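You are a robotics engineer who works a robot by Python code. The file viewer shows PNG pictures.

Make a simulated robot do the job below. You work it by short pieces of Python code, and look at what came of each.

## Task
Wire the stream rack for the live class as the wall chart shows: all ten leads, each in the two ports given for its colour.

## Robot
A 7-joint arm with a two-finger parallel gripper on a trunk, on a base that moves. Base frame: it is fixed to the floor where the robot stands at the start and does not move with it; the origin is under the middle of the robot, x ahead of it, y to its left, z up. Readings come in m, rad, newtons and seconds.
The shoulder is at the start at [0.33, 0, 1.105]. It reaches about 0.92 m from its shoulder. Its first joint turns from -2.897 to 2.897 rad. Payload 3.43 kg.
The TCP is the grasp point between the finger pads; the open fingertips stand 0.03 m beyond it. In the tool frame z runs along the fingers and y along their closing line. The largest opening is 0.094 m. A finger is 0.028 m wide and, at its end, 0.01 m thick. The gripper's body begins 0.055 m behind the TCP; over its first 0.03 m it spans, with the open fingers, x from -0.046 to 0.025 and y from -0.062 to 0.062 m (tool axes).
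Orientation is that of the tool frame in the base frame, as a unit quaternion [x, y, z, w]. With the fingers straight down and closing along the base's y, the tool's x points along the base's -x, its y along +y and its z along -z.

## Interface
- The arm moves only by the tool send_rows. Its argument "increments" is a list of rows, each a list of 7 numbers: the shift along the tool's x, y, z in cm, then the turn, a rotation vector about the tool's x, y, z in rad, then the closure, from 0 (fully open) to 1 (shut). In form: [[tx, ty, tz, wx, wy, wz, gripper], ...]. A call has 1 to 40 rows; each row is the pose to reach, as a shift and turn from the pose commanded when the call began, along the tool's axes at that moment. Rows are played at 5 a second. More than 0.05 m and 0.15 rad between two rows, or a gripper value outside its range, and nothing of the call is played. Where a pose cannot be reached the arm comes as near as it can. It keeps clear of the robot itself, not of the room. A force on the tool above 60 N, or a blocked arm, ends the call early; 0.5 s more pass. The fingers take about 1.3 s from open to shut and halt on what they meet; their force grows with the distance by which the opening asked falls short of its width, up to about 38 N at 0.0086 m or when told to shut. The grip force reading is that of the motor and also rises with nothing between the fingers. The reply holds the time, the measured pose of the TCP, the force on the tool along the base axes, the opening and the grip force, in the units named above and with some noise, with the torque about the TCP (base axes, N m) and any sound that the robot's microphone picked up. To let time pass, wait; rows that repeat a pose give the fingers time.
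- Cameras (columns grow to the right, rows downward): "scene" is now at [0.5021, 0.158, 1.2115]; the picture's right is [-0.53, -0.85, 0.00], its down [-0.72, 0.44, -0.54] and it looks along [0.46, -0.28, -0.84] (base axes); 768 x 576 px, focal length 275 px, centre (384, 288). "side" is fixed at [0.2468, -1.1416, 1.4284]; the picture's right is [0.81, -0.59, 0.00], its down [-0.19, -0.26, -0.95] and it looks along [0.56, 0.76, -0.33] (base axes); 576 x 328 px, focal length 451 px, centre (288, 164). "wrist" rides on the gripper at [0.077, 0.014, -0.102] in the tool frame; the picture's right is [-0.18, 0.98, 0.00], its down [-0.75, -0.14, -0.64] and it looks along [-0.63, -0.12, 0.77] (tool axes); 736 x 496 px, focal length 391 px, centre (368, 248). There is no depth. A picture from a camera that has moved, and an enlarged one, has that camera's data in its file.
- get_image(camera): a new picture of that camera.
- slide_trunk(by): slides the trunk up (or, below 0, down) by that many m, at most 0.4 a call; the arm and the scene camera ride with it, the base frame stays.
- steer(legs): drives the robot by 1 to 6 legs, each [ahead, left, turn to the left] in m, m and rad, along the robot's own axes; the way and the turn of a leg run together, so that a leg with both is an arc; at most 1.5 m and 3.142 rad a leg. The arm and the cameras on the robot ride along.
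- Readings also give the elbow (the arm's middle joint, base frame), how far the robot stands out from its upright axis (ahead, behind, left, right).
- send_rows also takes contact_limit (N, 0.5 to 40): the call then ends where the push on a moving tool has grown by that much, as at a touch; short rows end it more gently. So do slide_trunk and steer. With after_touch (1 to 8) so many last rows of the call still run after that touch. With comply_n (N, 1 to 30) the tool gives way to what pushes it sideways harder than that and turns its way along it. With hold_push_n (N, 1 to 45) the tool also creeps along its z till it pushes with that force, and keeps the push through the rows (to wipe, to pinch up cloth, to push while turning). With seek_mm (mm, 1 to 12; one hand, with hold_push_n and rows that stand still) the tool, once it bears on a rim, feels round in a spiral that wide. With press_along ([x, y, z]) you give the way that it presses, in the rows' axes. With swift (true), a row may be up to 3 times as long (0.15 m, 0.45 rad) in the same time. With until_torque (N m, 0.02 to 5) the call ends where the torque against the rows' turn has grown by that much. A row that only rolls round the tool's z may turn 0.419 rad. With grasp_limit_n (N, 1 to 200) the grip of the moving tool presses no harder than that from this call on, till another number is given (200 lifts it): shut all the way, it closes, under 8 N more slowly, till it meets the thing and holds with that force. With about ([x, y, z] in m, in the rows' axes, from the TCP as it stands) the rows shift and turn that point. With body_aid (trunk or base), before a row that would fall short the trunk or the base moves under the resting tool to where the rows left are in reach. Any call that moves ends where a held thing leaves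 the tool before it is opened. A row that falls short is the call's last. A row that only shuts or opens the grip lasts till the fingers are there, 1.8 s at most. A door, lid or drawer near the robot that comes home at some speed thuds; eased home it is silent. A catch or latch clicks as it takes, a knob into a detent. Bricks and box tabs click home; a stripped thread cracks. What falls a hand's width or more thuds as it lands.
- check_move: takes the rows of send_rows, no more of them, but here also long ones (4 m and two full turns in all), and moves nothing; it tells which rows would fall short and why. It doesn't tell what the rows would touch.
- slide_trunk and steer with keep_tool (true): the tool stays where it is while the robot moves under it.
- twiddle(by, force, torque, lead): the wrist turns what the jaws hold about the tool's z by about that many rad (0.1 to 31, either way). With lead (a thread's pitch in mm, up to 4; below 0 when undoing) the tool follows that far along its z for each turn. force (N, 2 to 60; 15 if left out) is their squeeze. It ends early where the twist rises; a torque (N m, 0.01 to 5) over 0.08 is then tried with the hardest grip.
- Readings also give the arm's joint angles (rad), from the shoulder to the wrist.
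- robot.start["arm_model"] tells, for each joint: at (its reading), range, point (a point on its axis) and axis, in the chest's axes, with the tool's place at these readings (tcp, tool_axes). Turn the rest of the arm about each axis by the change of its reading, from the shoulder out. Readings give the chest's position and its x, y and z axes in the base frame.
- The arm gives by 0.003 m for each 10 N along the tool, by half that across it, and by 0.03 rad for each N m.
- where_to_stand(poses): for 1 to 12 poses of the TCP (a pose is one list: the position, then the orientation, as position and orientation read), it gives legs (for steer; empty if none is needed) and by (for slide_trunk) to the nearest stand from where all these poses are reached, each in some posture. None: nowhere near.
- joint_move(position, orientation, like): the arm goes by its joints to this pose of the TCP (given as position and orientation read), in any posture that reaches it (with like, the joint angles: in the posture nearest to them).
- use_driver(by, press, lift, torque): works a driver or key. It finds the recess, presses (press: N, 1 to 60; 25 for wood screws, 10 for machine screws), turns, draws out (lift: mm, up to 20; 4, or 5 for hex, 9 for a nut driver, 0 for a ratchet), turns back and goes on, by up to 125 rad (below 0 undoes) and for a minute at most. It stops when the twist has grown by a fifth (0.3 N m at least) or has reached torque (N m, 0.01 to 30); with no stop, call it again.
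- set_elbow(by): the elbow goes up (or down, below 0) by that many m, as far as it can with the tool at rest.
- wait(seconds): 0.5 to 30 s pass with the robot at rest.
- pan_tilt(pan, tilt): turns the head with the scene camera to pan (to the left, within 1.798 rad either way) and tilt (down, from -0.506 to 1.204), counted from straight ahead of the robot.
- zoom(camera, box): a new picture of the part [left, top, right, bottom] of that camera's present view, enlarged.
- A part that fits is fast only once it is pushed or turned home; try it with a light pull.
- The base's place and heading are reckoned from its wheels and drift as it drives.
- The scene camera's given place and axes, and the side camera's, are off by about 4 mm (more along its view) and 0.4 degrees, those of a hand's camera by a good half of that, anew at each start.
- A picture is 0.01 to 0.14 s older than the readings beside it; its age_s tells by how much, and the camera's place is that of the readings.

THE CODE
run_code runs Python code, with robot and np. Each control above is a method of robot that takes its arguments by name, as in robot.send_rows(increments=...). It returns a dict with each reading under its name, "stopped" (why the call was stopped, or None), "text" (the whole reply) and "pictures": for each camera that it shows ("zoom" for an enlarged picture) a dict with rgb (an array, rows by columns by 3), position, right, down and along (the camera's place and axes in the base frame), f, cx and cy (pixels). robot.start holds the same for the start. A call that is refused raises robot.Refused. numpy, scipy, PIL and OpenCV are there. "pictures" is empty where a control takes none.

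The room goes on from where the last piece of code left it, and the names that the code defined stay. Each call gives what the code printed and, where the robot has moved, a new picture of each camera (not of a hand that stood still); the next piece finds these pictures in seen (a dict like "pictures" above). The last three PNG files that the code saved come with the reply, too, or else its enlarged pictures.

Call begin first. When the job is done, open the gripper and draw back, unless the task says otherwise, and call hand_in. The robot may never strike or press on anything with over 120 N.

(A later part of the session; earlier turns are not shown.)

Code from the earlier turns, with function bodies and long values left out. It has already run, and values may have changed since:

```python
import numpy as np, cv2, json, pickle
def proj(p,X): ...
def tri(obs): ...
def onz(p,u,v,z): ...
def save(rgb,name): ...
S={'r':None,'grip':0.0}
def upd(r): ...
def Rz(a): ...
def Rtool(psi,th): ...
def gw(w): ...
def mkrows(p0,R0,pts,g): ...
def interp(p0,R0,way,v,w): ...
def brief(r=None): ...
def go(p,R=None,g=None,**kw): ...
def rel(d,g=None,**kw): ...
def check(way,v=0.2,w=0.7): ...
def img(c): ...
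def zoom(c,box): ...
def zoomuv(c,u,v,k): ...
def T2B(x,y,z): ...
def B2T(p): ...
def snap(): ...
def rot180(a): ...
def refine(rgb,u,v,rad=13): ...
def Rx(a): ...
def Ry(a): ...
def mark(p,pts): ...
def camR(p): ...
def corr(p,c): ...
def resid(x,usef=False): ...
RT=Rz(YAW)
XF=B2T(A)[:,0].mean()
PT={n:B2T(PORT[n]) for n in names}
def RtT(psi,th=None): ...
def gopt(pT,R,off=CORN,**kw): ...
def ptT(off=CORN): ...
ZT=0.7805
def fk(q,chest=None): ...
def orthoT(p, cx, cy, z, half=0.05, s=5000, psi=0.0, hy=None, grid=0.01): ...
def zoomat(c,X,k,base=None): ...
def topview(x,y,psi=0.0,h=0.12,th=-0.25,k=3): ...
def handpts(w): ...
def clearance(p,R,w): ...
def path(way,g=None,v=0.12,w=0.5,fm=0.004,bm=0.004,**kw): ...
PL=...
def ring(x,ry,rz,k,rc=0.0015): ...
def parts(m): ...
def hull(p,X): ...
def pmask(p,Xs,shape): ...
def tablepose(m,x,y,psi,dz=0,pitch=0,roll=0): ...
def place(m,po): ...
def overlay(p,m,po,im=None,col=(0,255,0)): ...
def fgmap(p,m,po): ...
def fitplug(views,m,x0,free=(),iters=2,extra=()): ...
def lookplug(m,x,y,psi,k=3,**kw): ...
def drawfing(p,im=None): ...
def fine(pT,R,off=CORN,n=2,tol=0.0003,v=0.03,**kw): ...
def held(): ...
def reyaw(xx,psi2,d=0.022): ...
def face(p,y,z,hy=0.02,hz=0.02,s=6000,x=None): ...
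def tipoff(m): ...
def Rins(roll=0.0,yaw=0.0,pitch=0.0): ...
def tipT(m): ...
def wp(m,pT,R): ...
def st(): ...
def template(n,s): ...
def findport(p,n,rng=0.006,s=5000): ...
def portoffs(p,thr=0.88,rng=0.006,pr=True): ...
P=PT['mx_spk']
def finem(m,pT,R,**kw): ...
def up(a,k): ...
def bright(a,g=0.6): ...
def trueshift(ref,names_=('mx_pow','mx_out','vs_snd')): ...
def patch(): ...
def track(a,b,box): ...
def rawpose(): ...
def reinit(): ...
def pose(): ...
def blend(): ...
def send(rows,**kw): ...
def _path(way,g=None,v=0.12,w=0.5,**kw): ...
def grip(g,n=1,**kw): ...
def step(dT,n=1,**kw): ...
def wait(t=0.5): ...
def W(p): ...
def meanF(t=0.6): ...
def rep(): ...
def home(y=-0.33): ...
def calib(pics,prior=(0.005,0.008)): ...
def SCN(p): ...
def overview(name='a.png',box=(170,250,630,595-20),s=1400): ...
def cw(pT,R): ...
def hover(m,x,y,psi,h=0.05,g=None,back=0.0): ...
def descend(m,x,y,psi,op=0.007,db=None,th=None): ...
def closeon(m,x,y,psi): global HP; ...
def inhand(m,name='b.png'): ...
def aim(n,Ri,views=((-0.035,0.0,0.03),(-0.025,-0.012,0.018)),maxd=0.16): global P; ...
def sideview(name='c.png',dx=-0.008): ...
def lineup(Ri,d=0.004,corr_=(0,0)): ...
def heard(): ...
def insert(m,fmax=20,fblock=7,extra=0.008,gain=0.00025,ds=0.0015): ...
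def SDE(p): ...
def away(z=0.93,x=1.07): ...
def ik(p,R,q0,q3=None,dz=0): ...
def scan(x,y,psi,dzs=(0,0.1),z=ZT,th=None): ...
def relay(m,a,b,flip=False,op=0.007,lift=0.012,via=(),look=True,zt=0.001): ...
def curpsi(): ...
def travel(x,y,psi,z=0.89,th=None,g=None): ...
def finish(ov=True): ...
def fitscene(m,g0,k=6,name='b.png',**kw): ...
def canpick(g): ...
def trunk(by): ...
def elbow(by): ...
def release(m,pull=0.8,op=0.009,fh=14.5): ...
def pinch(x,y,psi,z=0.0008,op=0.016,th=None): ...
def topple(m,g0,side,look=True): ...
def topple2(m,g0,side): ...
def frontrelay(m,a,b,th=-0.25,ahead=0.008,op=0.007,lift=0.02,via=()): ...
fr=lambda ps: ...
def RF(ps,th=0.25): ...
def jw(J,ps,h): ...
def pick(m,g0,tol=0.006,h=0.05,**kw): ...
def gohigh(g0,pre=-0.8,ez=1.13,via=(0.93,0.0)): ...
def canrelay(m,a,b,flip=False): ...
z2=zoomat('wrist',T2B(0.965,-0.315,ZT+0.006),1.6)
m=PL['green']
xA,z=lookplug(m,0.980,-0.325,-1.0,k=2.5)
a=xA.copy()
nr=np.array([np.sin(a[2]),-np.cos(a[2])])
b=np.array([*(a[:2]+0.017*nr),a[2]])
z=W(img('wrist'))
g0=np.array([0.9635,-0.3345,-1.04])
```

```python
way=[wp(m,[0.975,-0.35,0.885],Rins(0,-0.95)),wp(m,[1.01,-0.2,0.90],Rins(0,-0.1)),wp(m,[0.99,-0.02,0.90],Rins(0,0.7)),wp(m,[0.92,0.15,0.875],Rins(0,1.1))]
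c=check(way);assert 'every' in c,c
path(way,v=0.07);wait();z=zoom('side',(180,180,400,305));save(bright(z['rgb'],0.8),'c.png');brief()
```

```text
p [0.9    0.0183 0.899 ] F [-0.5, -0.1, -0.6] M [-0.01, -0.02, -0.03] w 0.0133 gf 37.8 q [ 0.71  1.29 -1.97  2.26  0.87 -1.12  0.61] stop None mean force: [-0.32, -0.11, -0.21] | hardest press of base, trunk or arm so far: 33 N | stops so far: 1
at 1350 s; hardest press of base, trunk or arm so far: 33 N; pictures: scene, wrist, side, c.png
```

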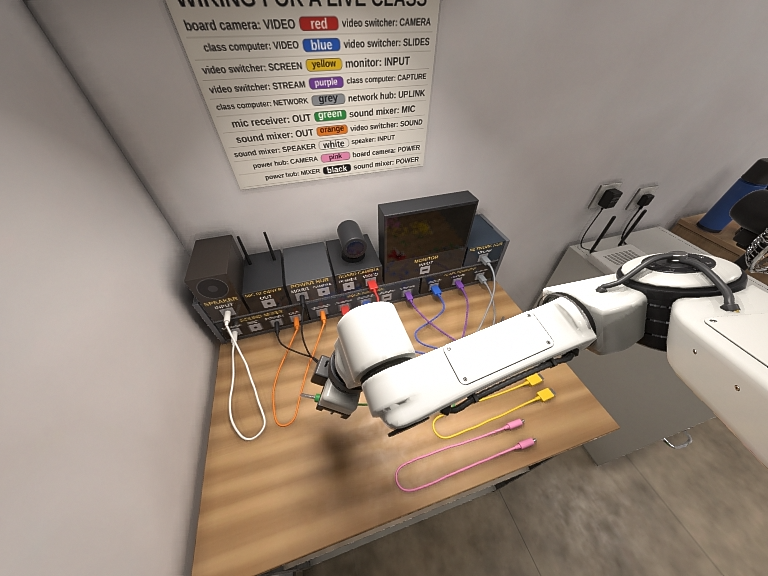

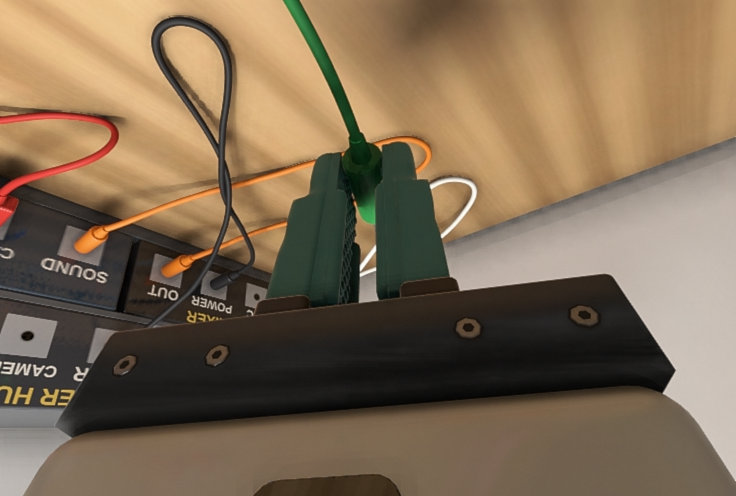

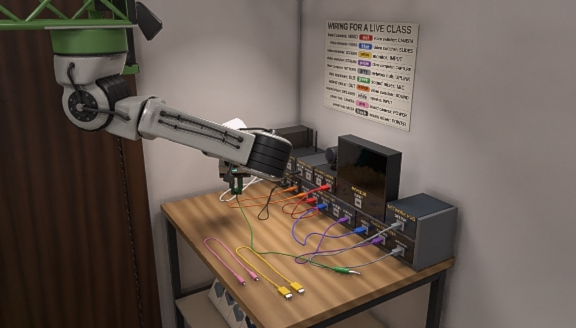

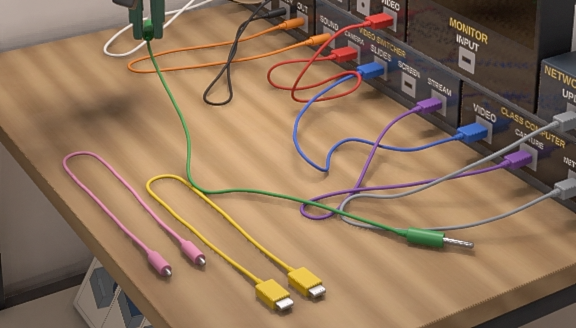

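```python
def putdown(m,x,y,psi,db=0.028,op=0.008):
    c=np.array([x,y])-db*np.array([np.cos(psi),np.sin(psi)]);R=RtT(psi)
    gopt([*c,ZT+0.03],R,v=0.07);S['hold']=True
    gopt([*c,ZT+0.006],R,v=0.03,contact_limit=3,fm=-1)
    r=gopt([*c,ZT+0.0005],R,v=0.008,contact_limit=2,fm=-1);print('down',ptT()[2]-ZT,bool(r['stopped']))
    grip(gw(m['w']+op),2);S['hold']=False
    gopt([*c,ZT+0.03],R,fm=-1,v=0.05);gopt([*c,ZT+0.09],R,g=gw(0.04));wait()
putdown(m,0.865,0.135,0.95,db=0.031)
travel(0.92,0.0,0.3,z=0.93);home();overview()
```

```text
down 0.0011146185975769995 True
at 1362 s; hardest press of base, trunk or arm so far: 33 N; pictures: scene, wrist, side, a.png
```

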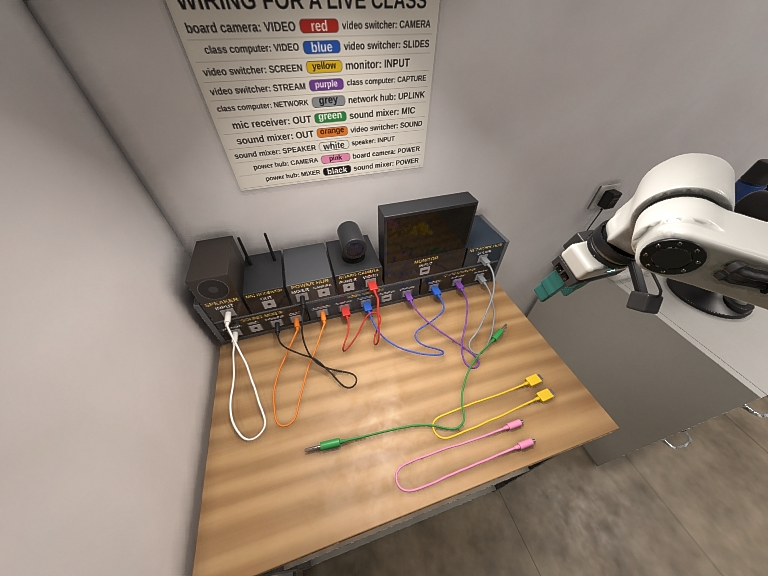

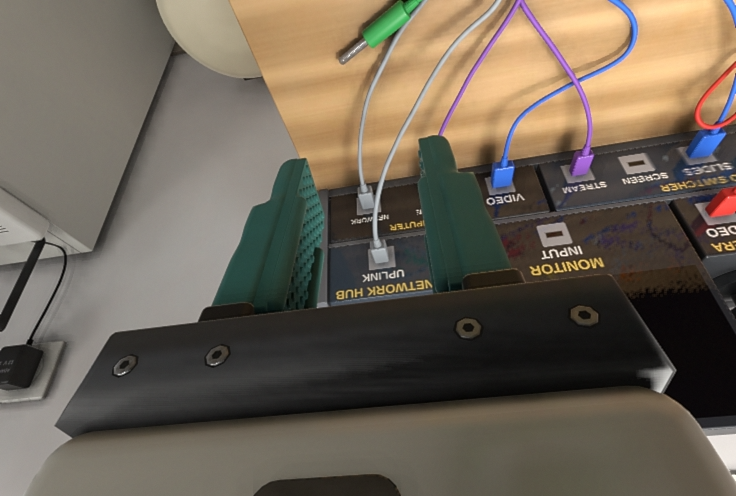

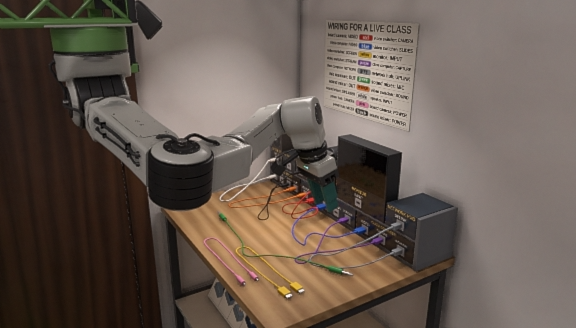

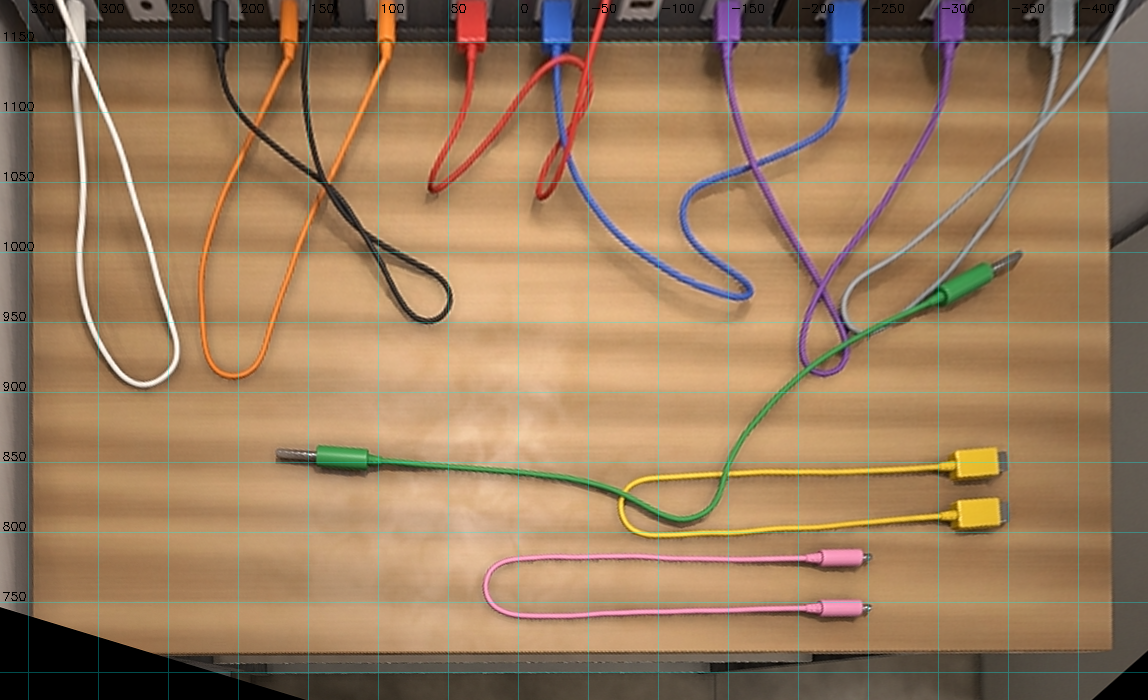

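```python
a=fitscene(m,np.array([0.986,-0.334,-1.08]),name='c.png');b=np.array([0.905,-0.125,-0.75])
print(canrelay(m,a,b))
relay(m,a,b,op=0.005,lift=0.03,zt=0.0068,via=[(0.97,-0.33,-1.05,0.05),(0.925,-0.18,-0.8,0.06)])
z=W(img('wrist'));save(orthoT(z,*b[:2],ZT+0.007,0.05,5000,hy=0.06),'b.png')
```

```text
scene fit [ 0.9837 -0.3315 -1.0735]
every row is in reach
plug [ 0.9852 -0.3333 -1.0786]
down 0.006800000000000139 False
w 0.0136
at 1380 s; hardest press of base, trunk or arm so far: 33 N; pictures: scene, wrist, side, c.png, a.png, b.png
```

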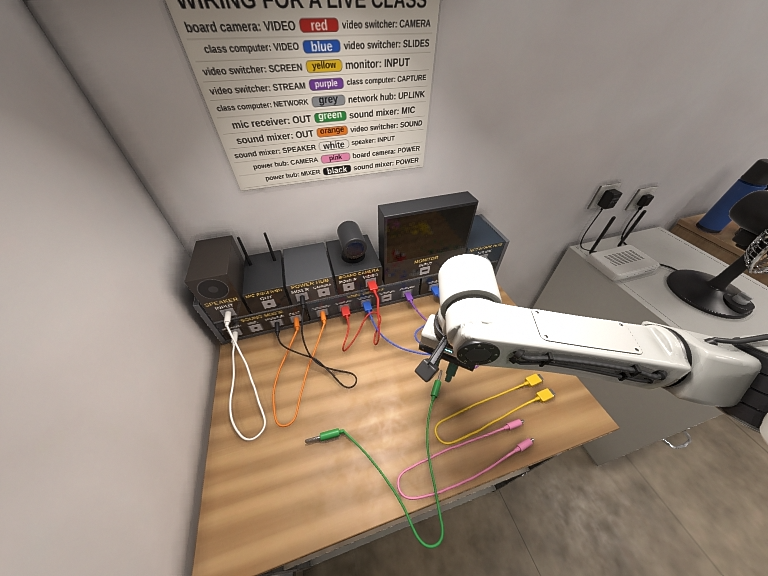

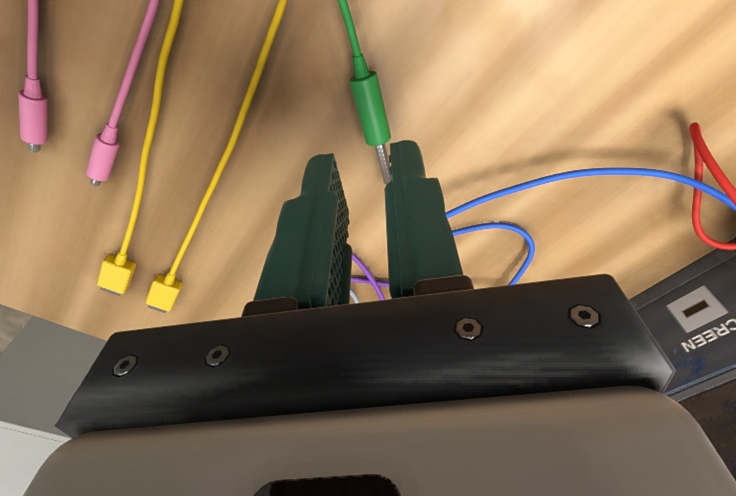

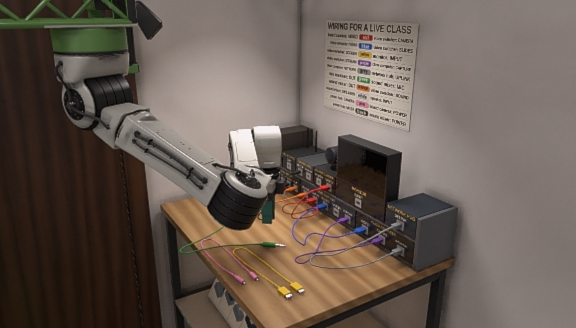

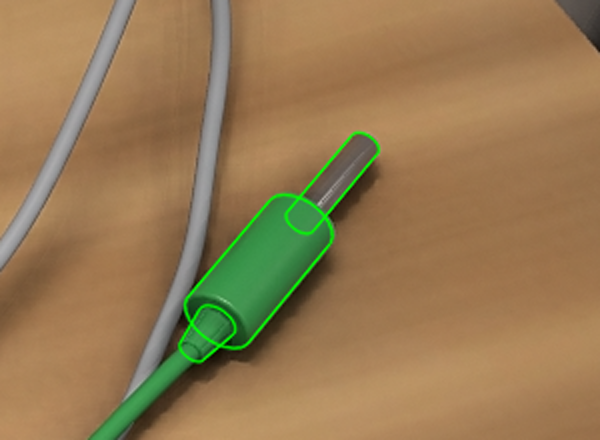

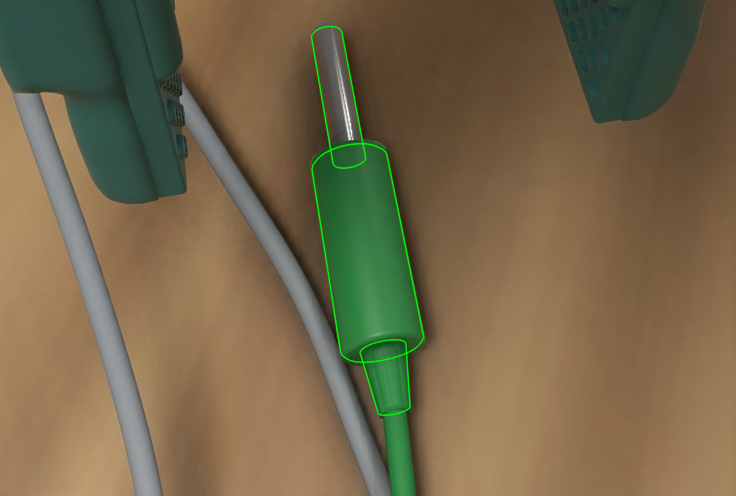

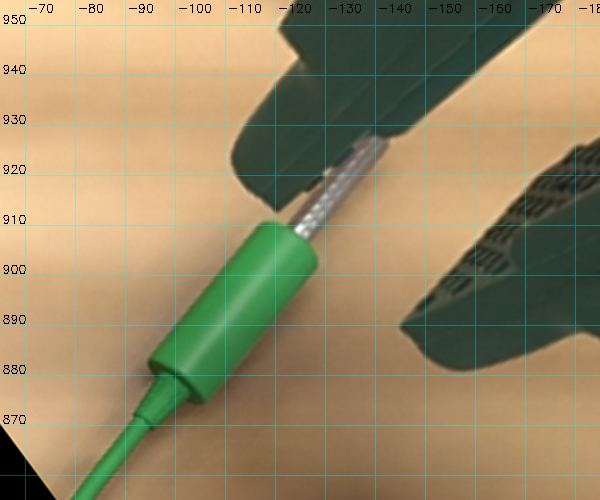

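```python
gopt([0.92,-0.2,0.95],RtT(-0.2));home();overview('c.png')
```

```text
at 1383 s; hardest press of base, trunk or arm so far: 33 N; pictures: scene, wrist, side, c.png
```

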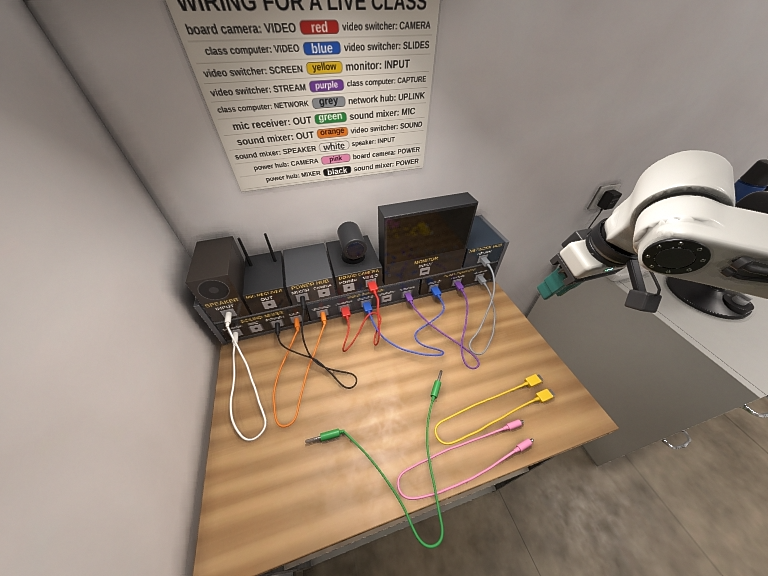

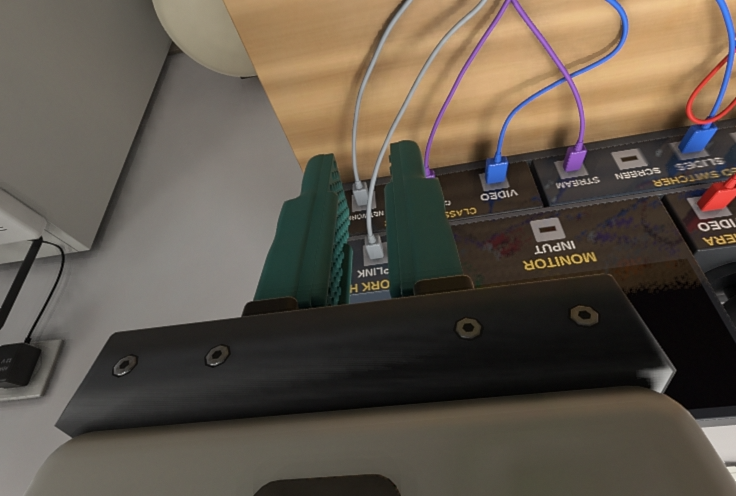

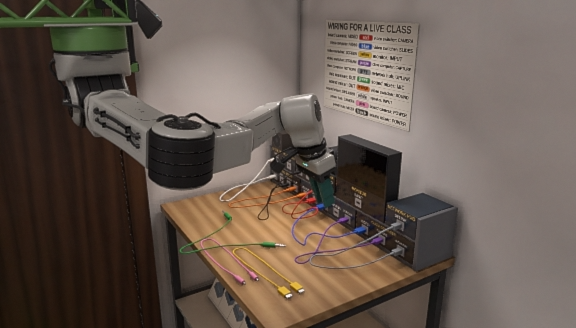

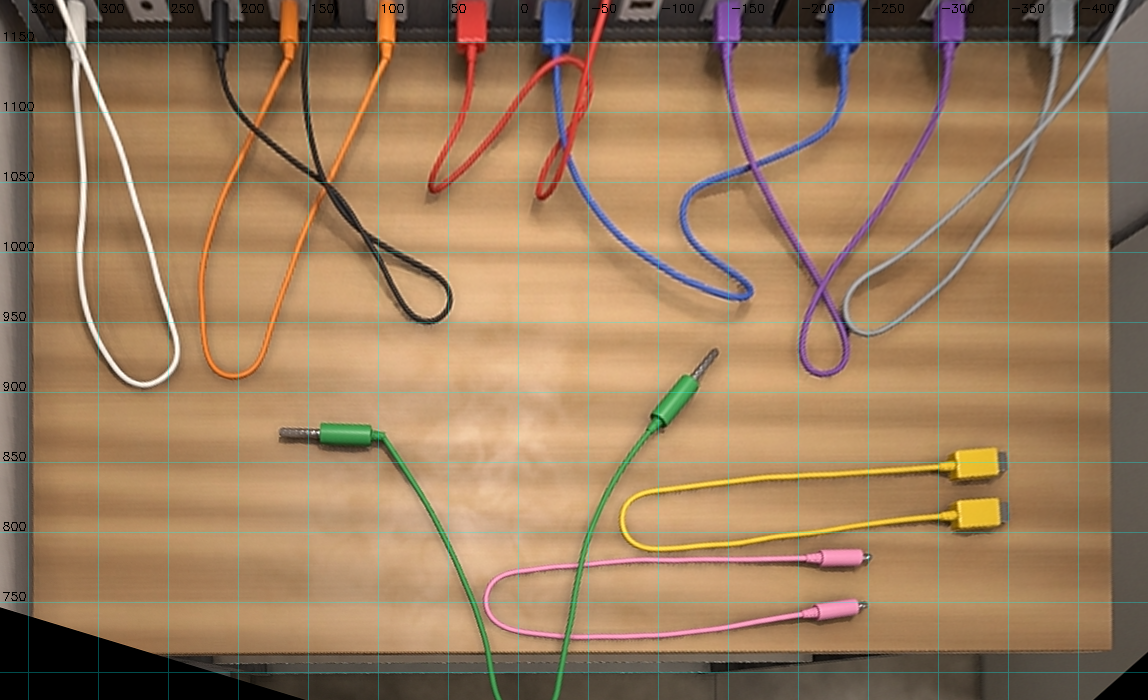

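```python
g0=fitscene(m,np.array([0.871,0.141,1.53]),name='c.png')
travel(0.92,0.0,0.6,z=0.92,g=gw(0.04));travel(*g0);xx=pick(m,g0,db=0.031,op=0.007)
Ri=Rins(0.3);port='mx_mic'
way=[wp(m,[0.93,0.19,0.86],Rins(0,0.9)),wp(m,[1.02,0.215,0.875],Rins(0.15,0.45)),wp(m,[1.10,0.24,0.86],Ri)]
c=check(way);assert 'every' in c,c
path(way,v=0.06);wait();z=zoom('side',(180,150,360,252));save(bright(z['rgb'],0.8),'c.png');brief();inhand(m)
```

```text
scene fit [0.8698 0.1403 1.5192]
plug [0.8716 0.1371 1.5296]
touch [-0.  -0.  -1.1] [0.0, 0.0, 0.6] True
w 0.0131 gf 38.1 F [-0.1, 0.0, 0.0]
in hand [-0.0172  0.      0.0358]
p [1.059  0.1382 0.8855] F [-0.4, 0.5, -0.4] M [0.03, -0.02, 0.01] w 0.0131 gf 37.9 q [ 0.2   0.98 -1.51  1.59  0.64 -1.28  1.47] stop None mean force: [-0.3, 0.15, -0.45] | hardest press of base, trunk or arm so far: 33 N | stops so far: 1
at 1405 s; hardest press of base, trunk or arm so far: 33 N; pictures: scene, wrist, side, a.png, c.png, b.png
```

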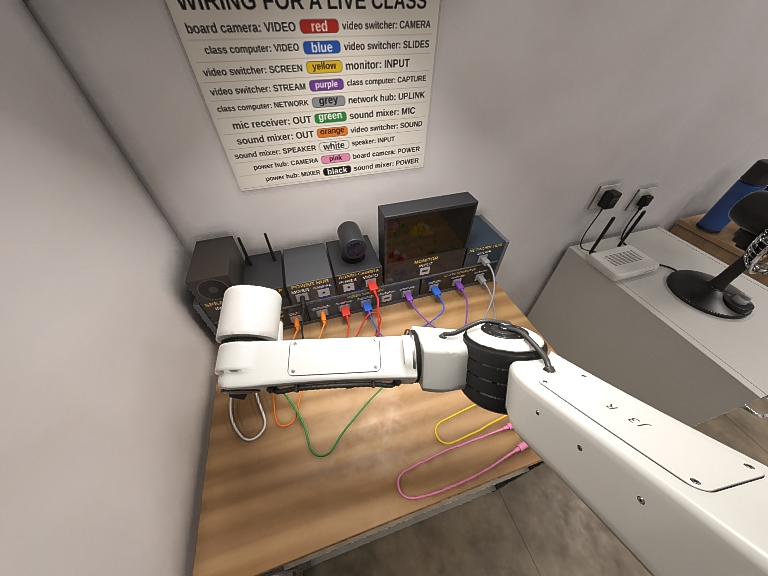

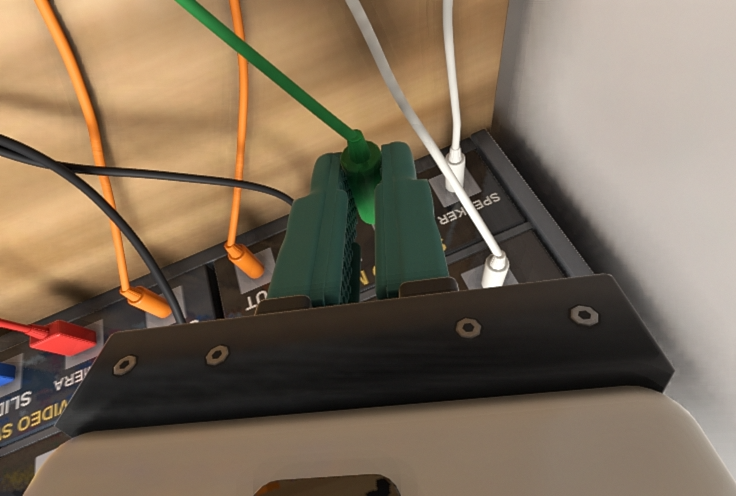

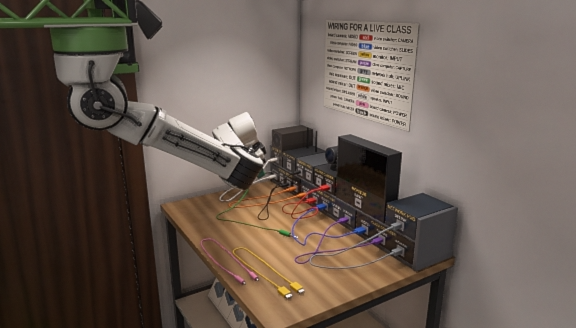

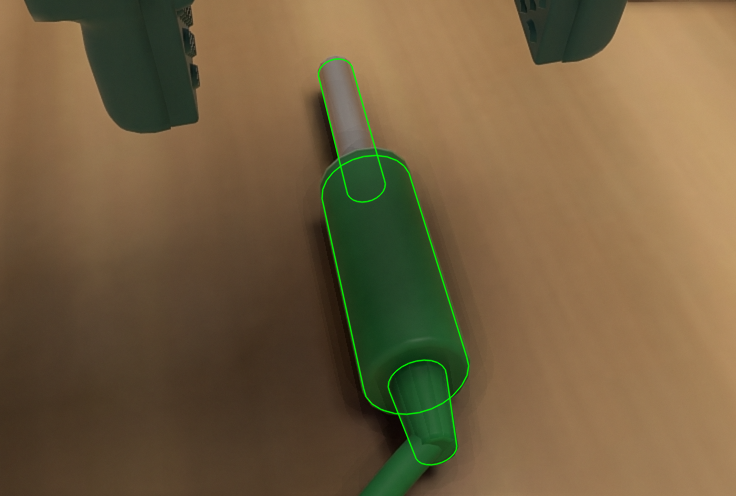

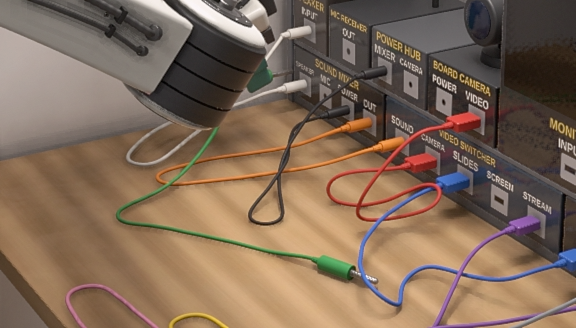

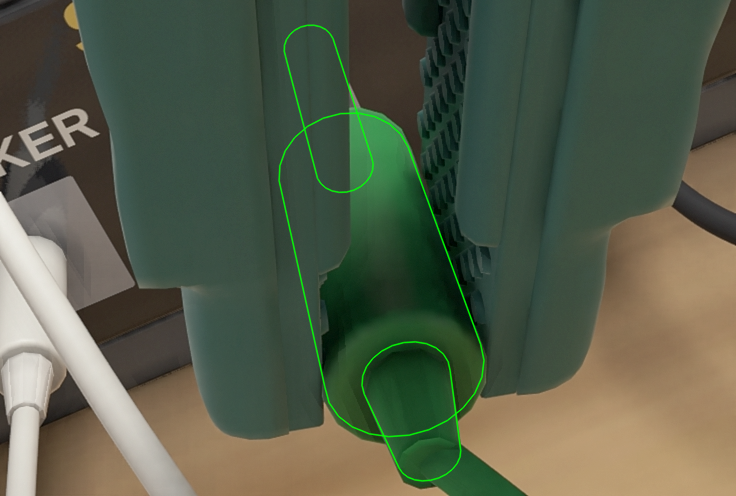

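```python
print(B2T(S['r']['elbow']));elbow(1.14-B2T(S['r']['elbow'])[2])
aim(port,Ri,views=((-0.035,-0.028,0.04),(-0.02,-0.026,0.032)));print(P-PT[port]);save(rot180(img('wrist')['rgb']),'a.png')
```

```text
[ 0.803  -0.1272  1.0428]
[ 0.21  1.29 -1.86  1.62  0.82 -1.03  1.74] [ 0.8472 -0.1374  1.137 ]
{}
{}
port offset [0. 0.]
[0.0005 0.     0.    ]
at 1410 s; hardest press of base, trunk or arm so far: 33 N; pictures: scene, wrist, side, a.png
```

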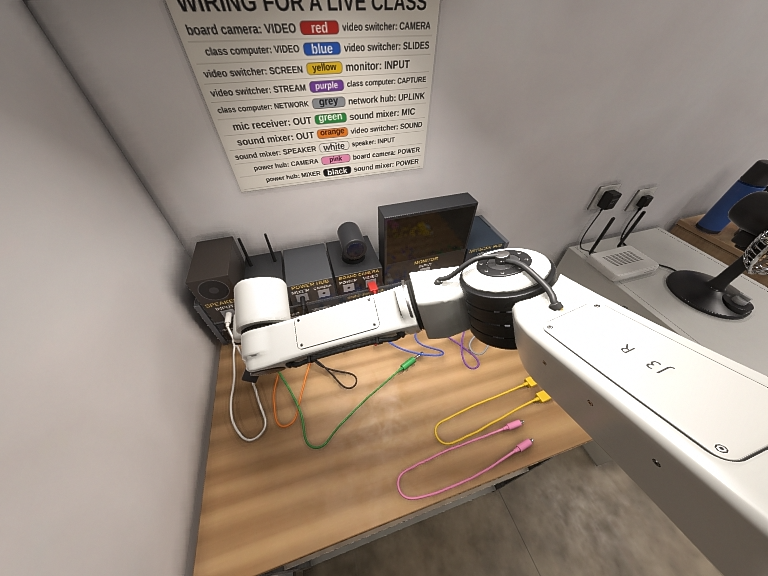

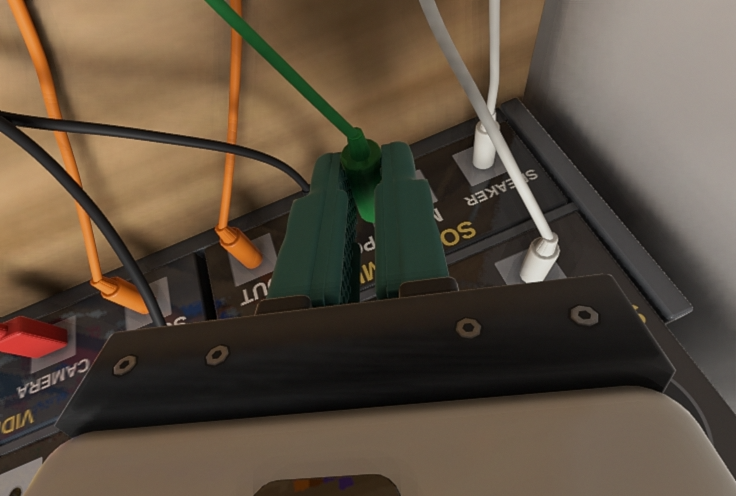

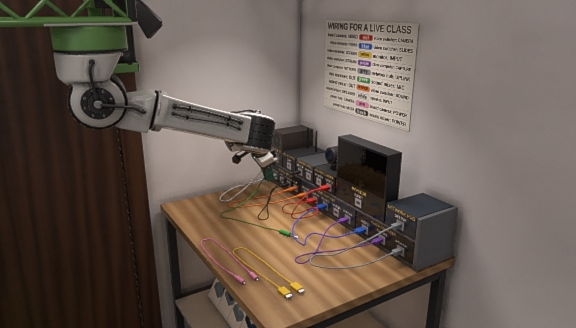

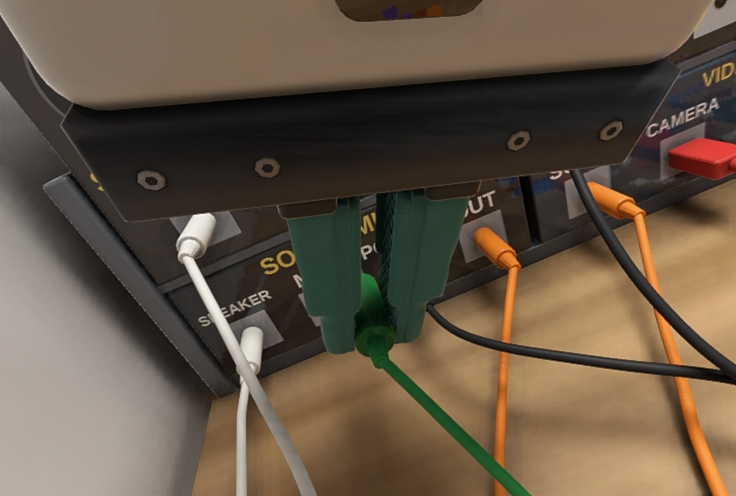

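```python
way=[wp(m,P+[-0.02,-0.006,0.02],Ri)];path(way,v=0.04)
lineup(Ri,0.005,(-0.0015,0.001));sideview();inhand(m)
z=W(img('wrist'));im=z['rgb'].copy()
z=zoomat('wrist',T2B(XF,0.262,0.8125),2);im=z['rgb'].copy()
for n in('mx_spk','mx_mic','mx_pow','mx_out'):
    c=PT[n];pts=np.array([T2B(XF,c[1]+a*0.013,c[2]+b*0.013) for a,b in((1,1),(1,-1),(-1,-1),(-1,1))])
    cv2.polylines(im,[np.round(proj(z,pts)).astype(np.int32)],True,(0,255,0),1)
save(rot180(im),'a.png');print(B2T(S['r']['elbow']))
```

```text
F0 [-0.0569  0.0752 -0.37  ]
[ 0.8409 -0.0929  1.1155]
at 1414 s; hardest press of base, trunk or arm so far: 33 N; pictures: scene, wrist, side, c.png, b.png, a.png
```

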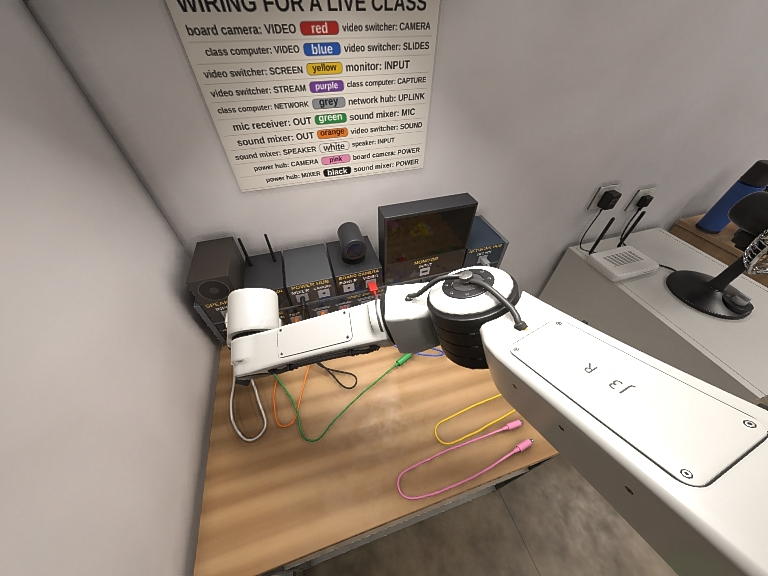

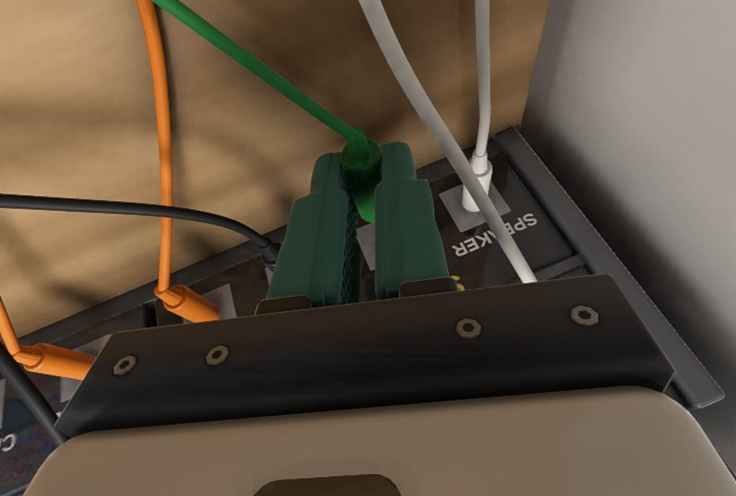

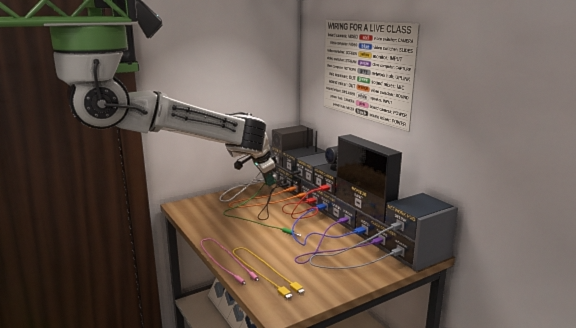

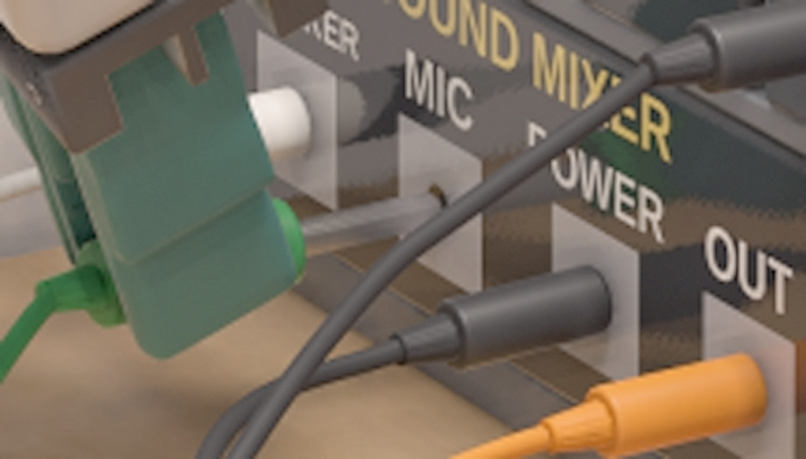

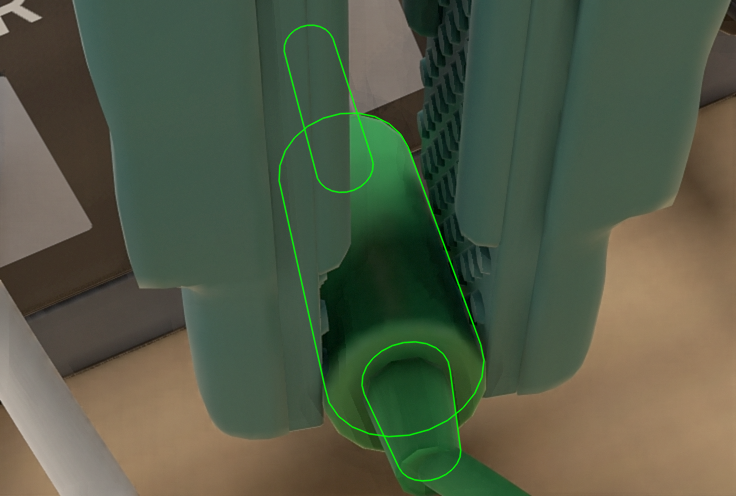

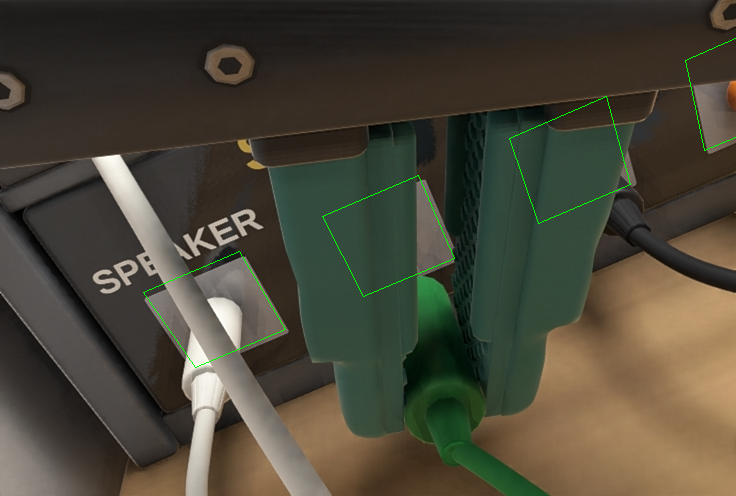

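```python
print((tipT(m)-P)*1000,P,m,tipoff(m),HP[0]);brief()
z=SDE(zoomat('side',T2B(*P)-RT@np.array([0.02,0,0]),6));im=overlay(z,m,held())
u=proj(z,T2B(*P));cv2.circle(im,(int(u[0]),int(u[1])),2,(255,0,0),-1)
u0,v0=u.astype(int);save(up(im[max(0,v0-50):v0+70,max(0,u0-150):u0+50],4),'c.png')
```

```text
[-5.  -1.5  1. ] [1.1534 0.2557 0.8125] {'k': 'cyl', 'L': 0.035, 'w': 0.0145, 't': 0.0145, 'tl': 0.028, 'tw': 0.0063, 'tt': 0.0063} [-0.043  -0.      0.0467] [-0.0172  0.      0.0358]
p [1.1104 0.1479 0.8401] F [0.2, 0.6, -0.9] M [0.02, 0.0, -0.01] w 0.0131 gf 38.0 q [ 0.08  1.23 -1.85  1.29  0.88 -0.88  1.6 ] stop None mean force: [-0.05, 0.08, -0.37] | hardest press of base, trunk or arm so far: 33 N | stops so far: 1
at 1414 s; hardest press of base, trunk or arm so far: 33 N; pictures: c.png
```

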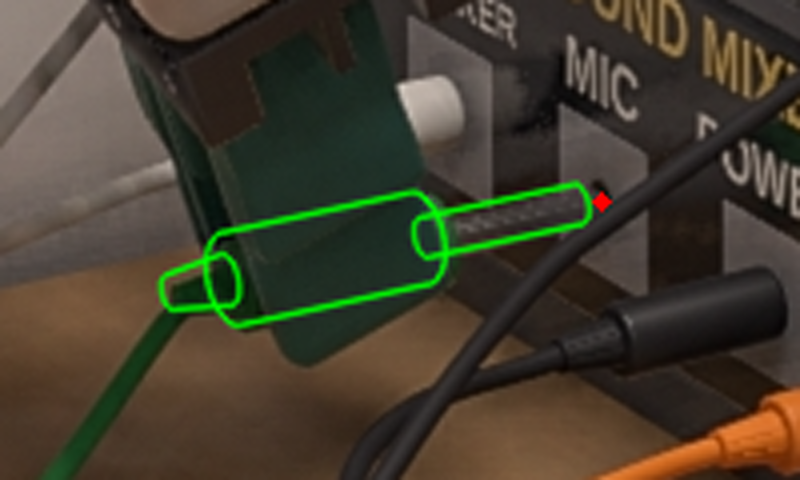

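```python
step([0,0,0.0004],1);wait();print(finish())
```

```text
[-3.5 -1.5  1.4] [ 0.  -0.2  0.2] 
[-2.  -1.5  1.4] [0.1 0.1 0.2] 
[-0.5 -1.5  1.4] [ 0.   0.1 -0.2] 
[ 1.  -1.5  1.4] [-1.2  0.5 -1. ] 
[ 2.5 -1.5  1.1] [-1.   0.6 -1.3] 
[ 4.  -1.5  0.8] [ 0.   0.3 -0.5] 
[ 5.5 -1.5  0.8] [0.3 0.1 0.8] 
[ 7.  -1.5  1. ] [-1.3  0.8  1.6] 
[ 8.5 -1.3  1.4] [-2.2  0.9  1.4] 
[10.  -1.1  1.8] [-3.7  1.   0.2] 
[11.5 -0.8  1.8] [-2.8  0.3  1. ] 
[13.  -0.8  2. ] [-2.9  1.6 -0.2] 
[14.5 -0.4  2. ] [-2.7  1.3  0.3] 
[16.  -0.1  2. ] [-4.2  0.2  0.3] 
[17.5 -0.1  2. ] [-5.2 -0.6  1.6] 
[19.  -0.1  2.2] [-6.8 -1.3  1. ] 
[20.5 -0.2  2.2] [-8.3 -1.4  1.2] 
[22.  -0.3  2.3] [-12.4  -2.    2.1] 
[23.5 -0.5  2.5] [-9.6 -1.6  1.2] 
[25.  -0.6  2.6] [-9.  -1.2 -0.5] 
[26.5 -0.7  2.6] [-8.9 -0.8  1.5] 
[28.  -0.8  2.7] [-9.4 -0.9  1.1] 
[29.5 -0.8  2.8] [-9.3  0.   0.7] heard: snap
snap
home [30.5 -0.8  2.8] [-9.2  0.8  0.9] []
home [31.5 -0.8  2.8] [-8.4  1.  -0.1] []
home [32.5 -0.8  2.8] [-11.2  -1.1   1.5] []
home [33.5 -0.8  2.8] [-15.2  -1.6   0.7] []
pull [2.1 0.2 1.6] at [26.5 -0.8  2.8] []
True
at 1464 s; hardest press of base, trunk or arm so far: 33 N; pictures: scene, wrist, side, c.png, a.png
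```

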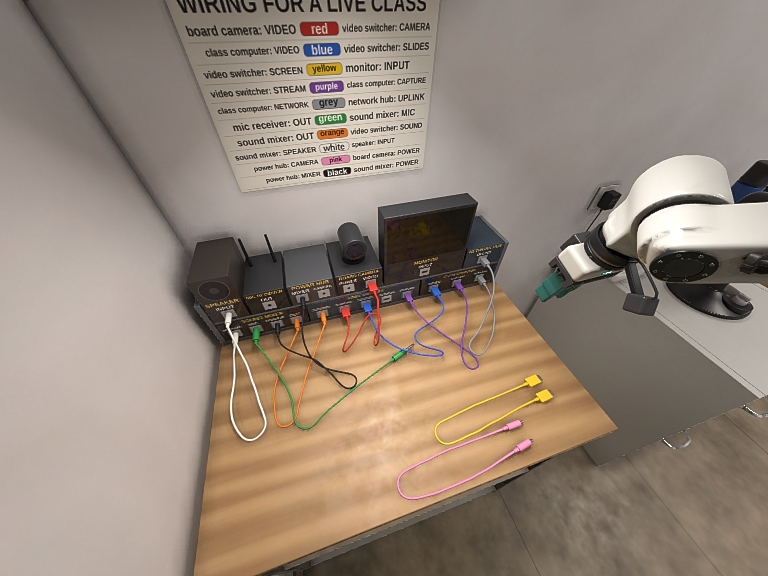

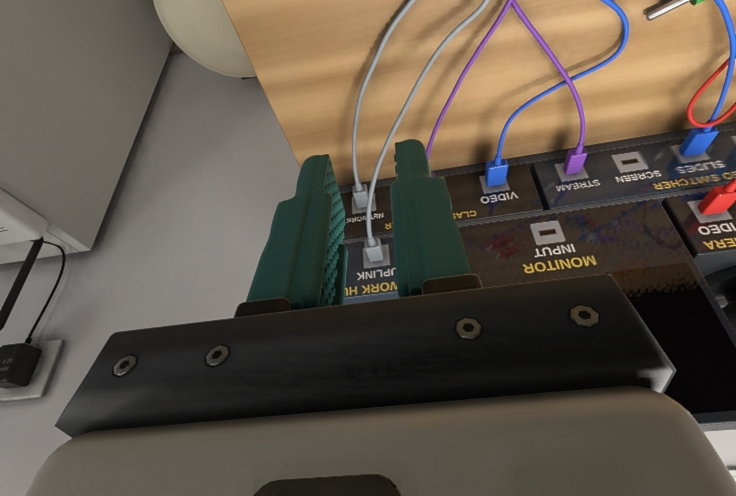

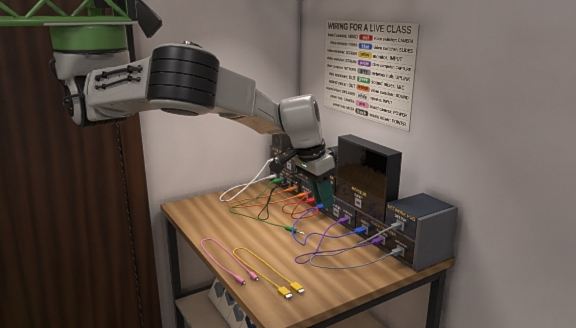

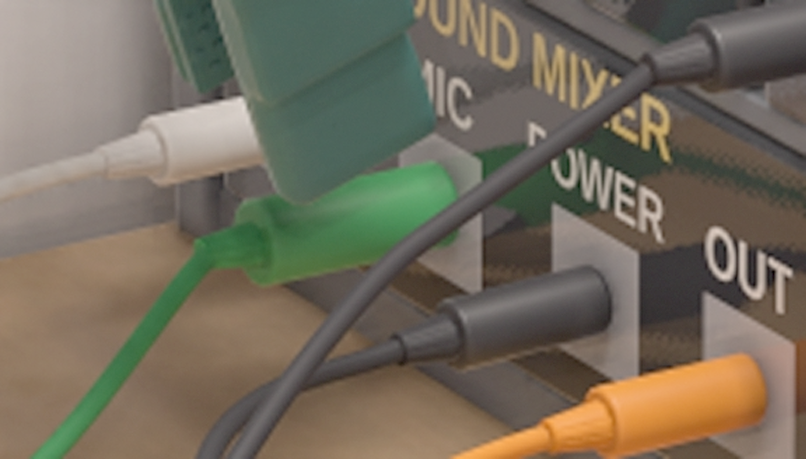

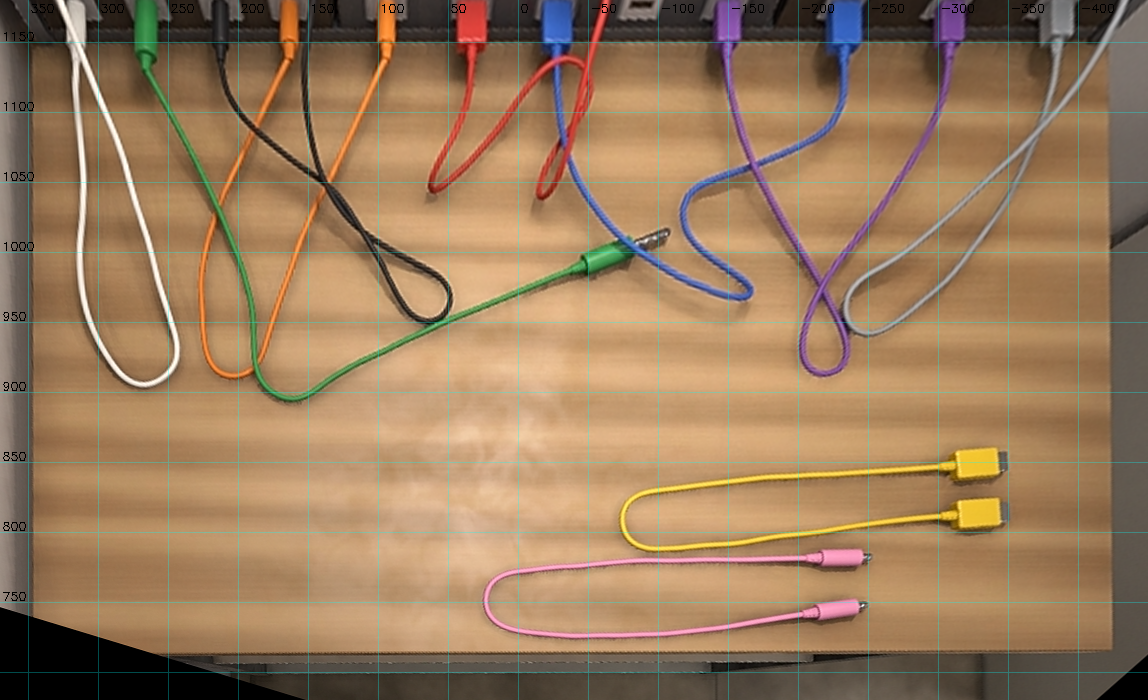

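```python
print(B2T(S['r']['elbow']))
travel(0.94,-0.05,-0.3,z=0.92,g=gw(0.03));elbow(1.09-B2T(S['r']['elbow'])[2])
R=RtT(-1.15);print(check([cw([0.963,0.02,ZT+0.08],R),cw([0.963,0.02,ZT],R)]))
gopt([0.958,0.03,ZT+0.06],R,g=gw(0.016));wait()
z=zoomat('wrist',T2B(0.97,0.0,ZT),1.6);save(bright(orthoT(z,0.975,0.0,ZT+0.002,0.05,5000,hy=0.07),0.9),'b.png');print(np.round(S['r']['joint angles'],2),B2T(S['r']['elbow']))
```

```text
[ 0.5627 -0.4629  1.3258]
[ 0.9   1.17 -1.86  2.4   0.7  -1.78  1.77] [ 0.7341 -0.3451  1.093 ]
every row is in reach
[ 0.47  1.15 -1.8   1.91  0.92 -1.87  2.65] [ 0.8083 -0.2171  1.0863]
at 1472 s; hardest press of base, trunk or arm so far: 33 N; pictures: scene, wrist, side, b.png
```

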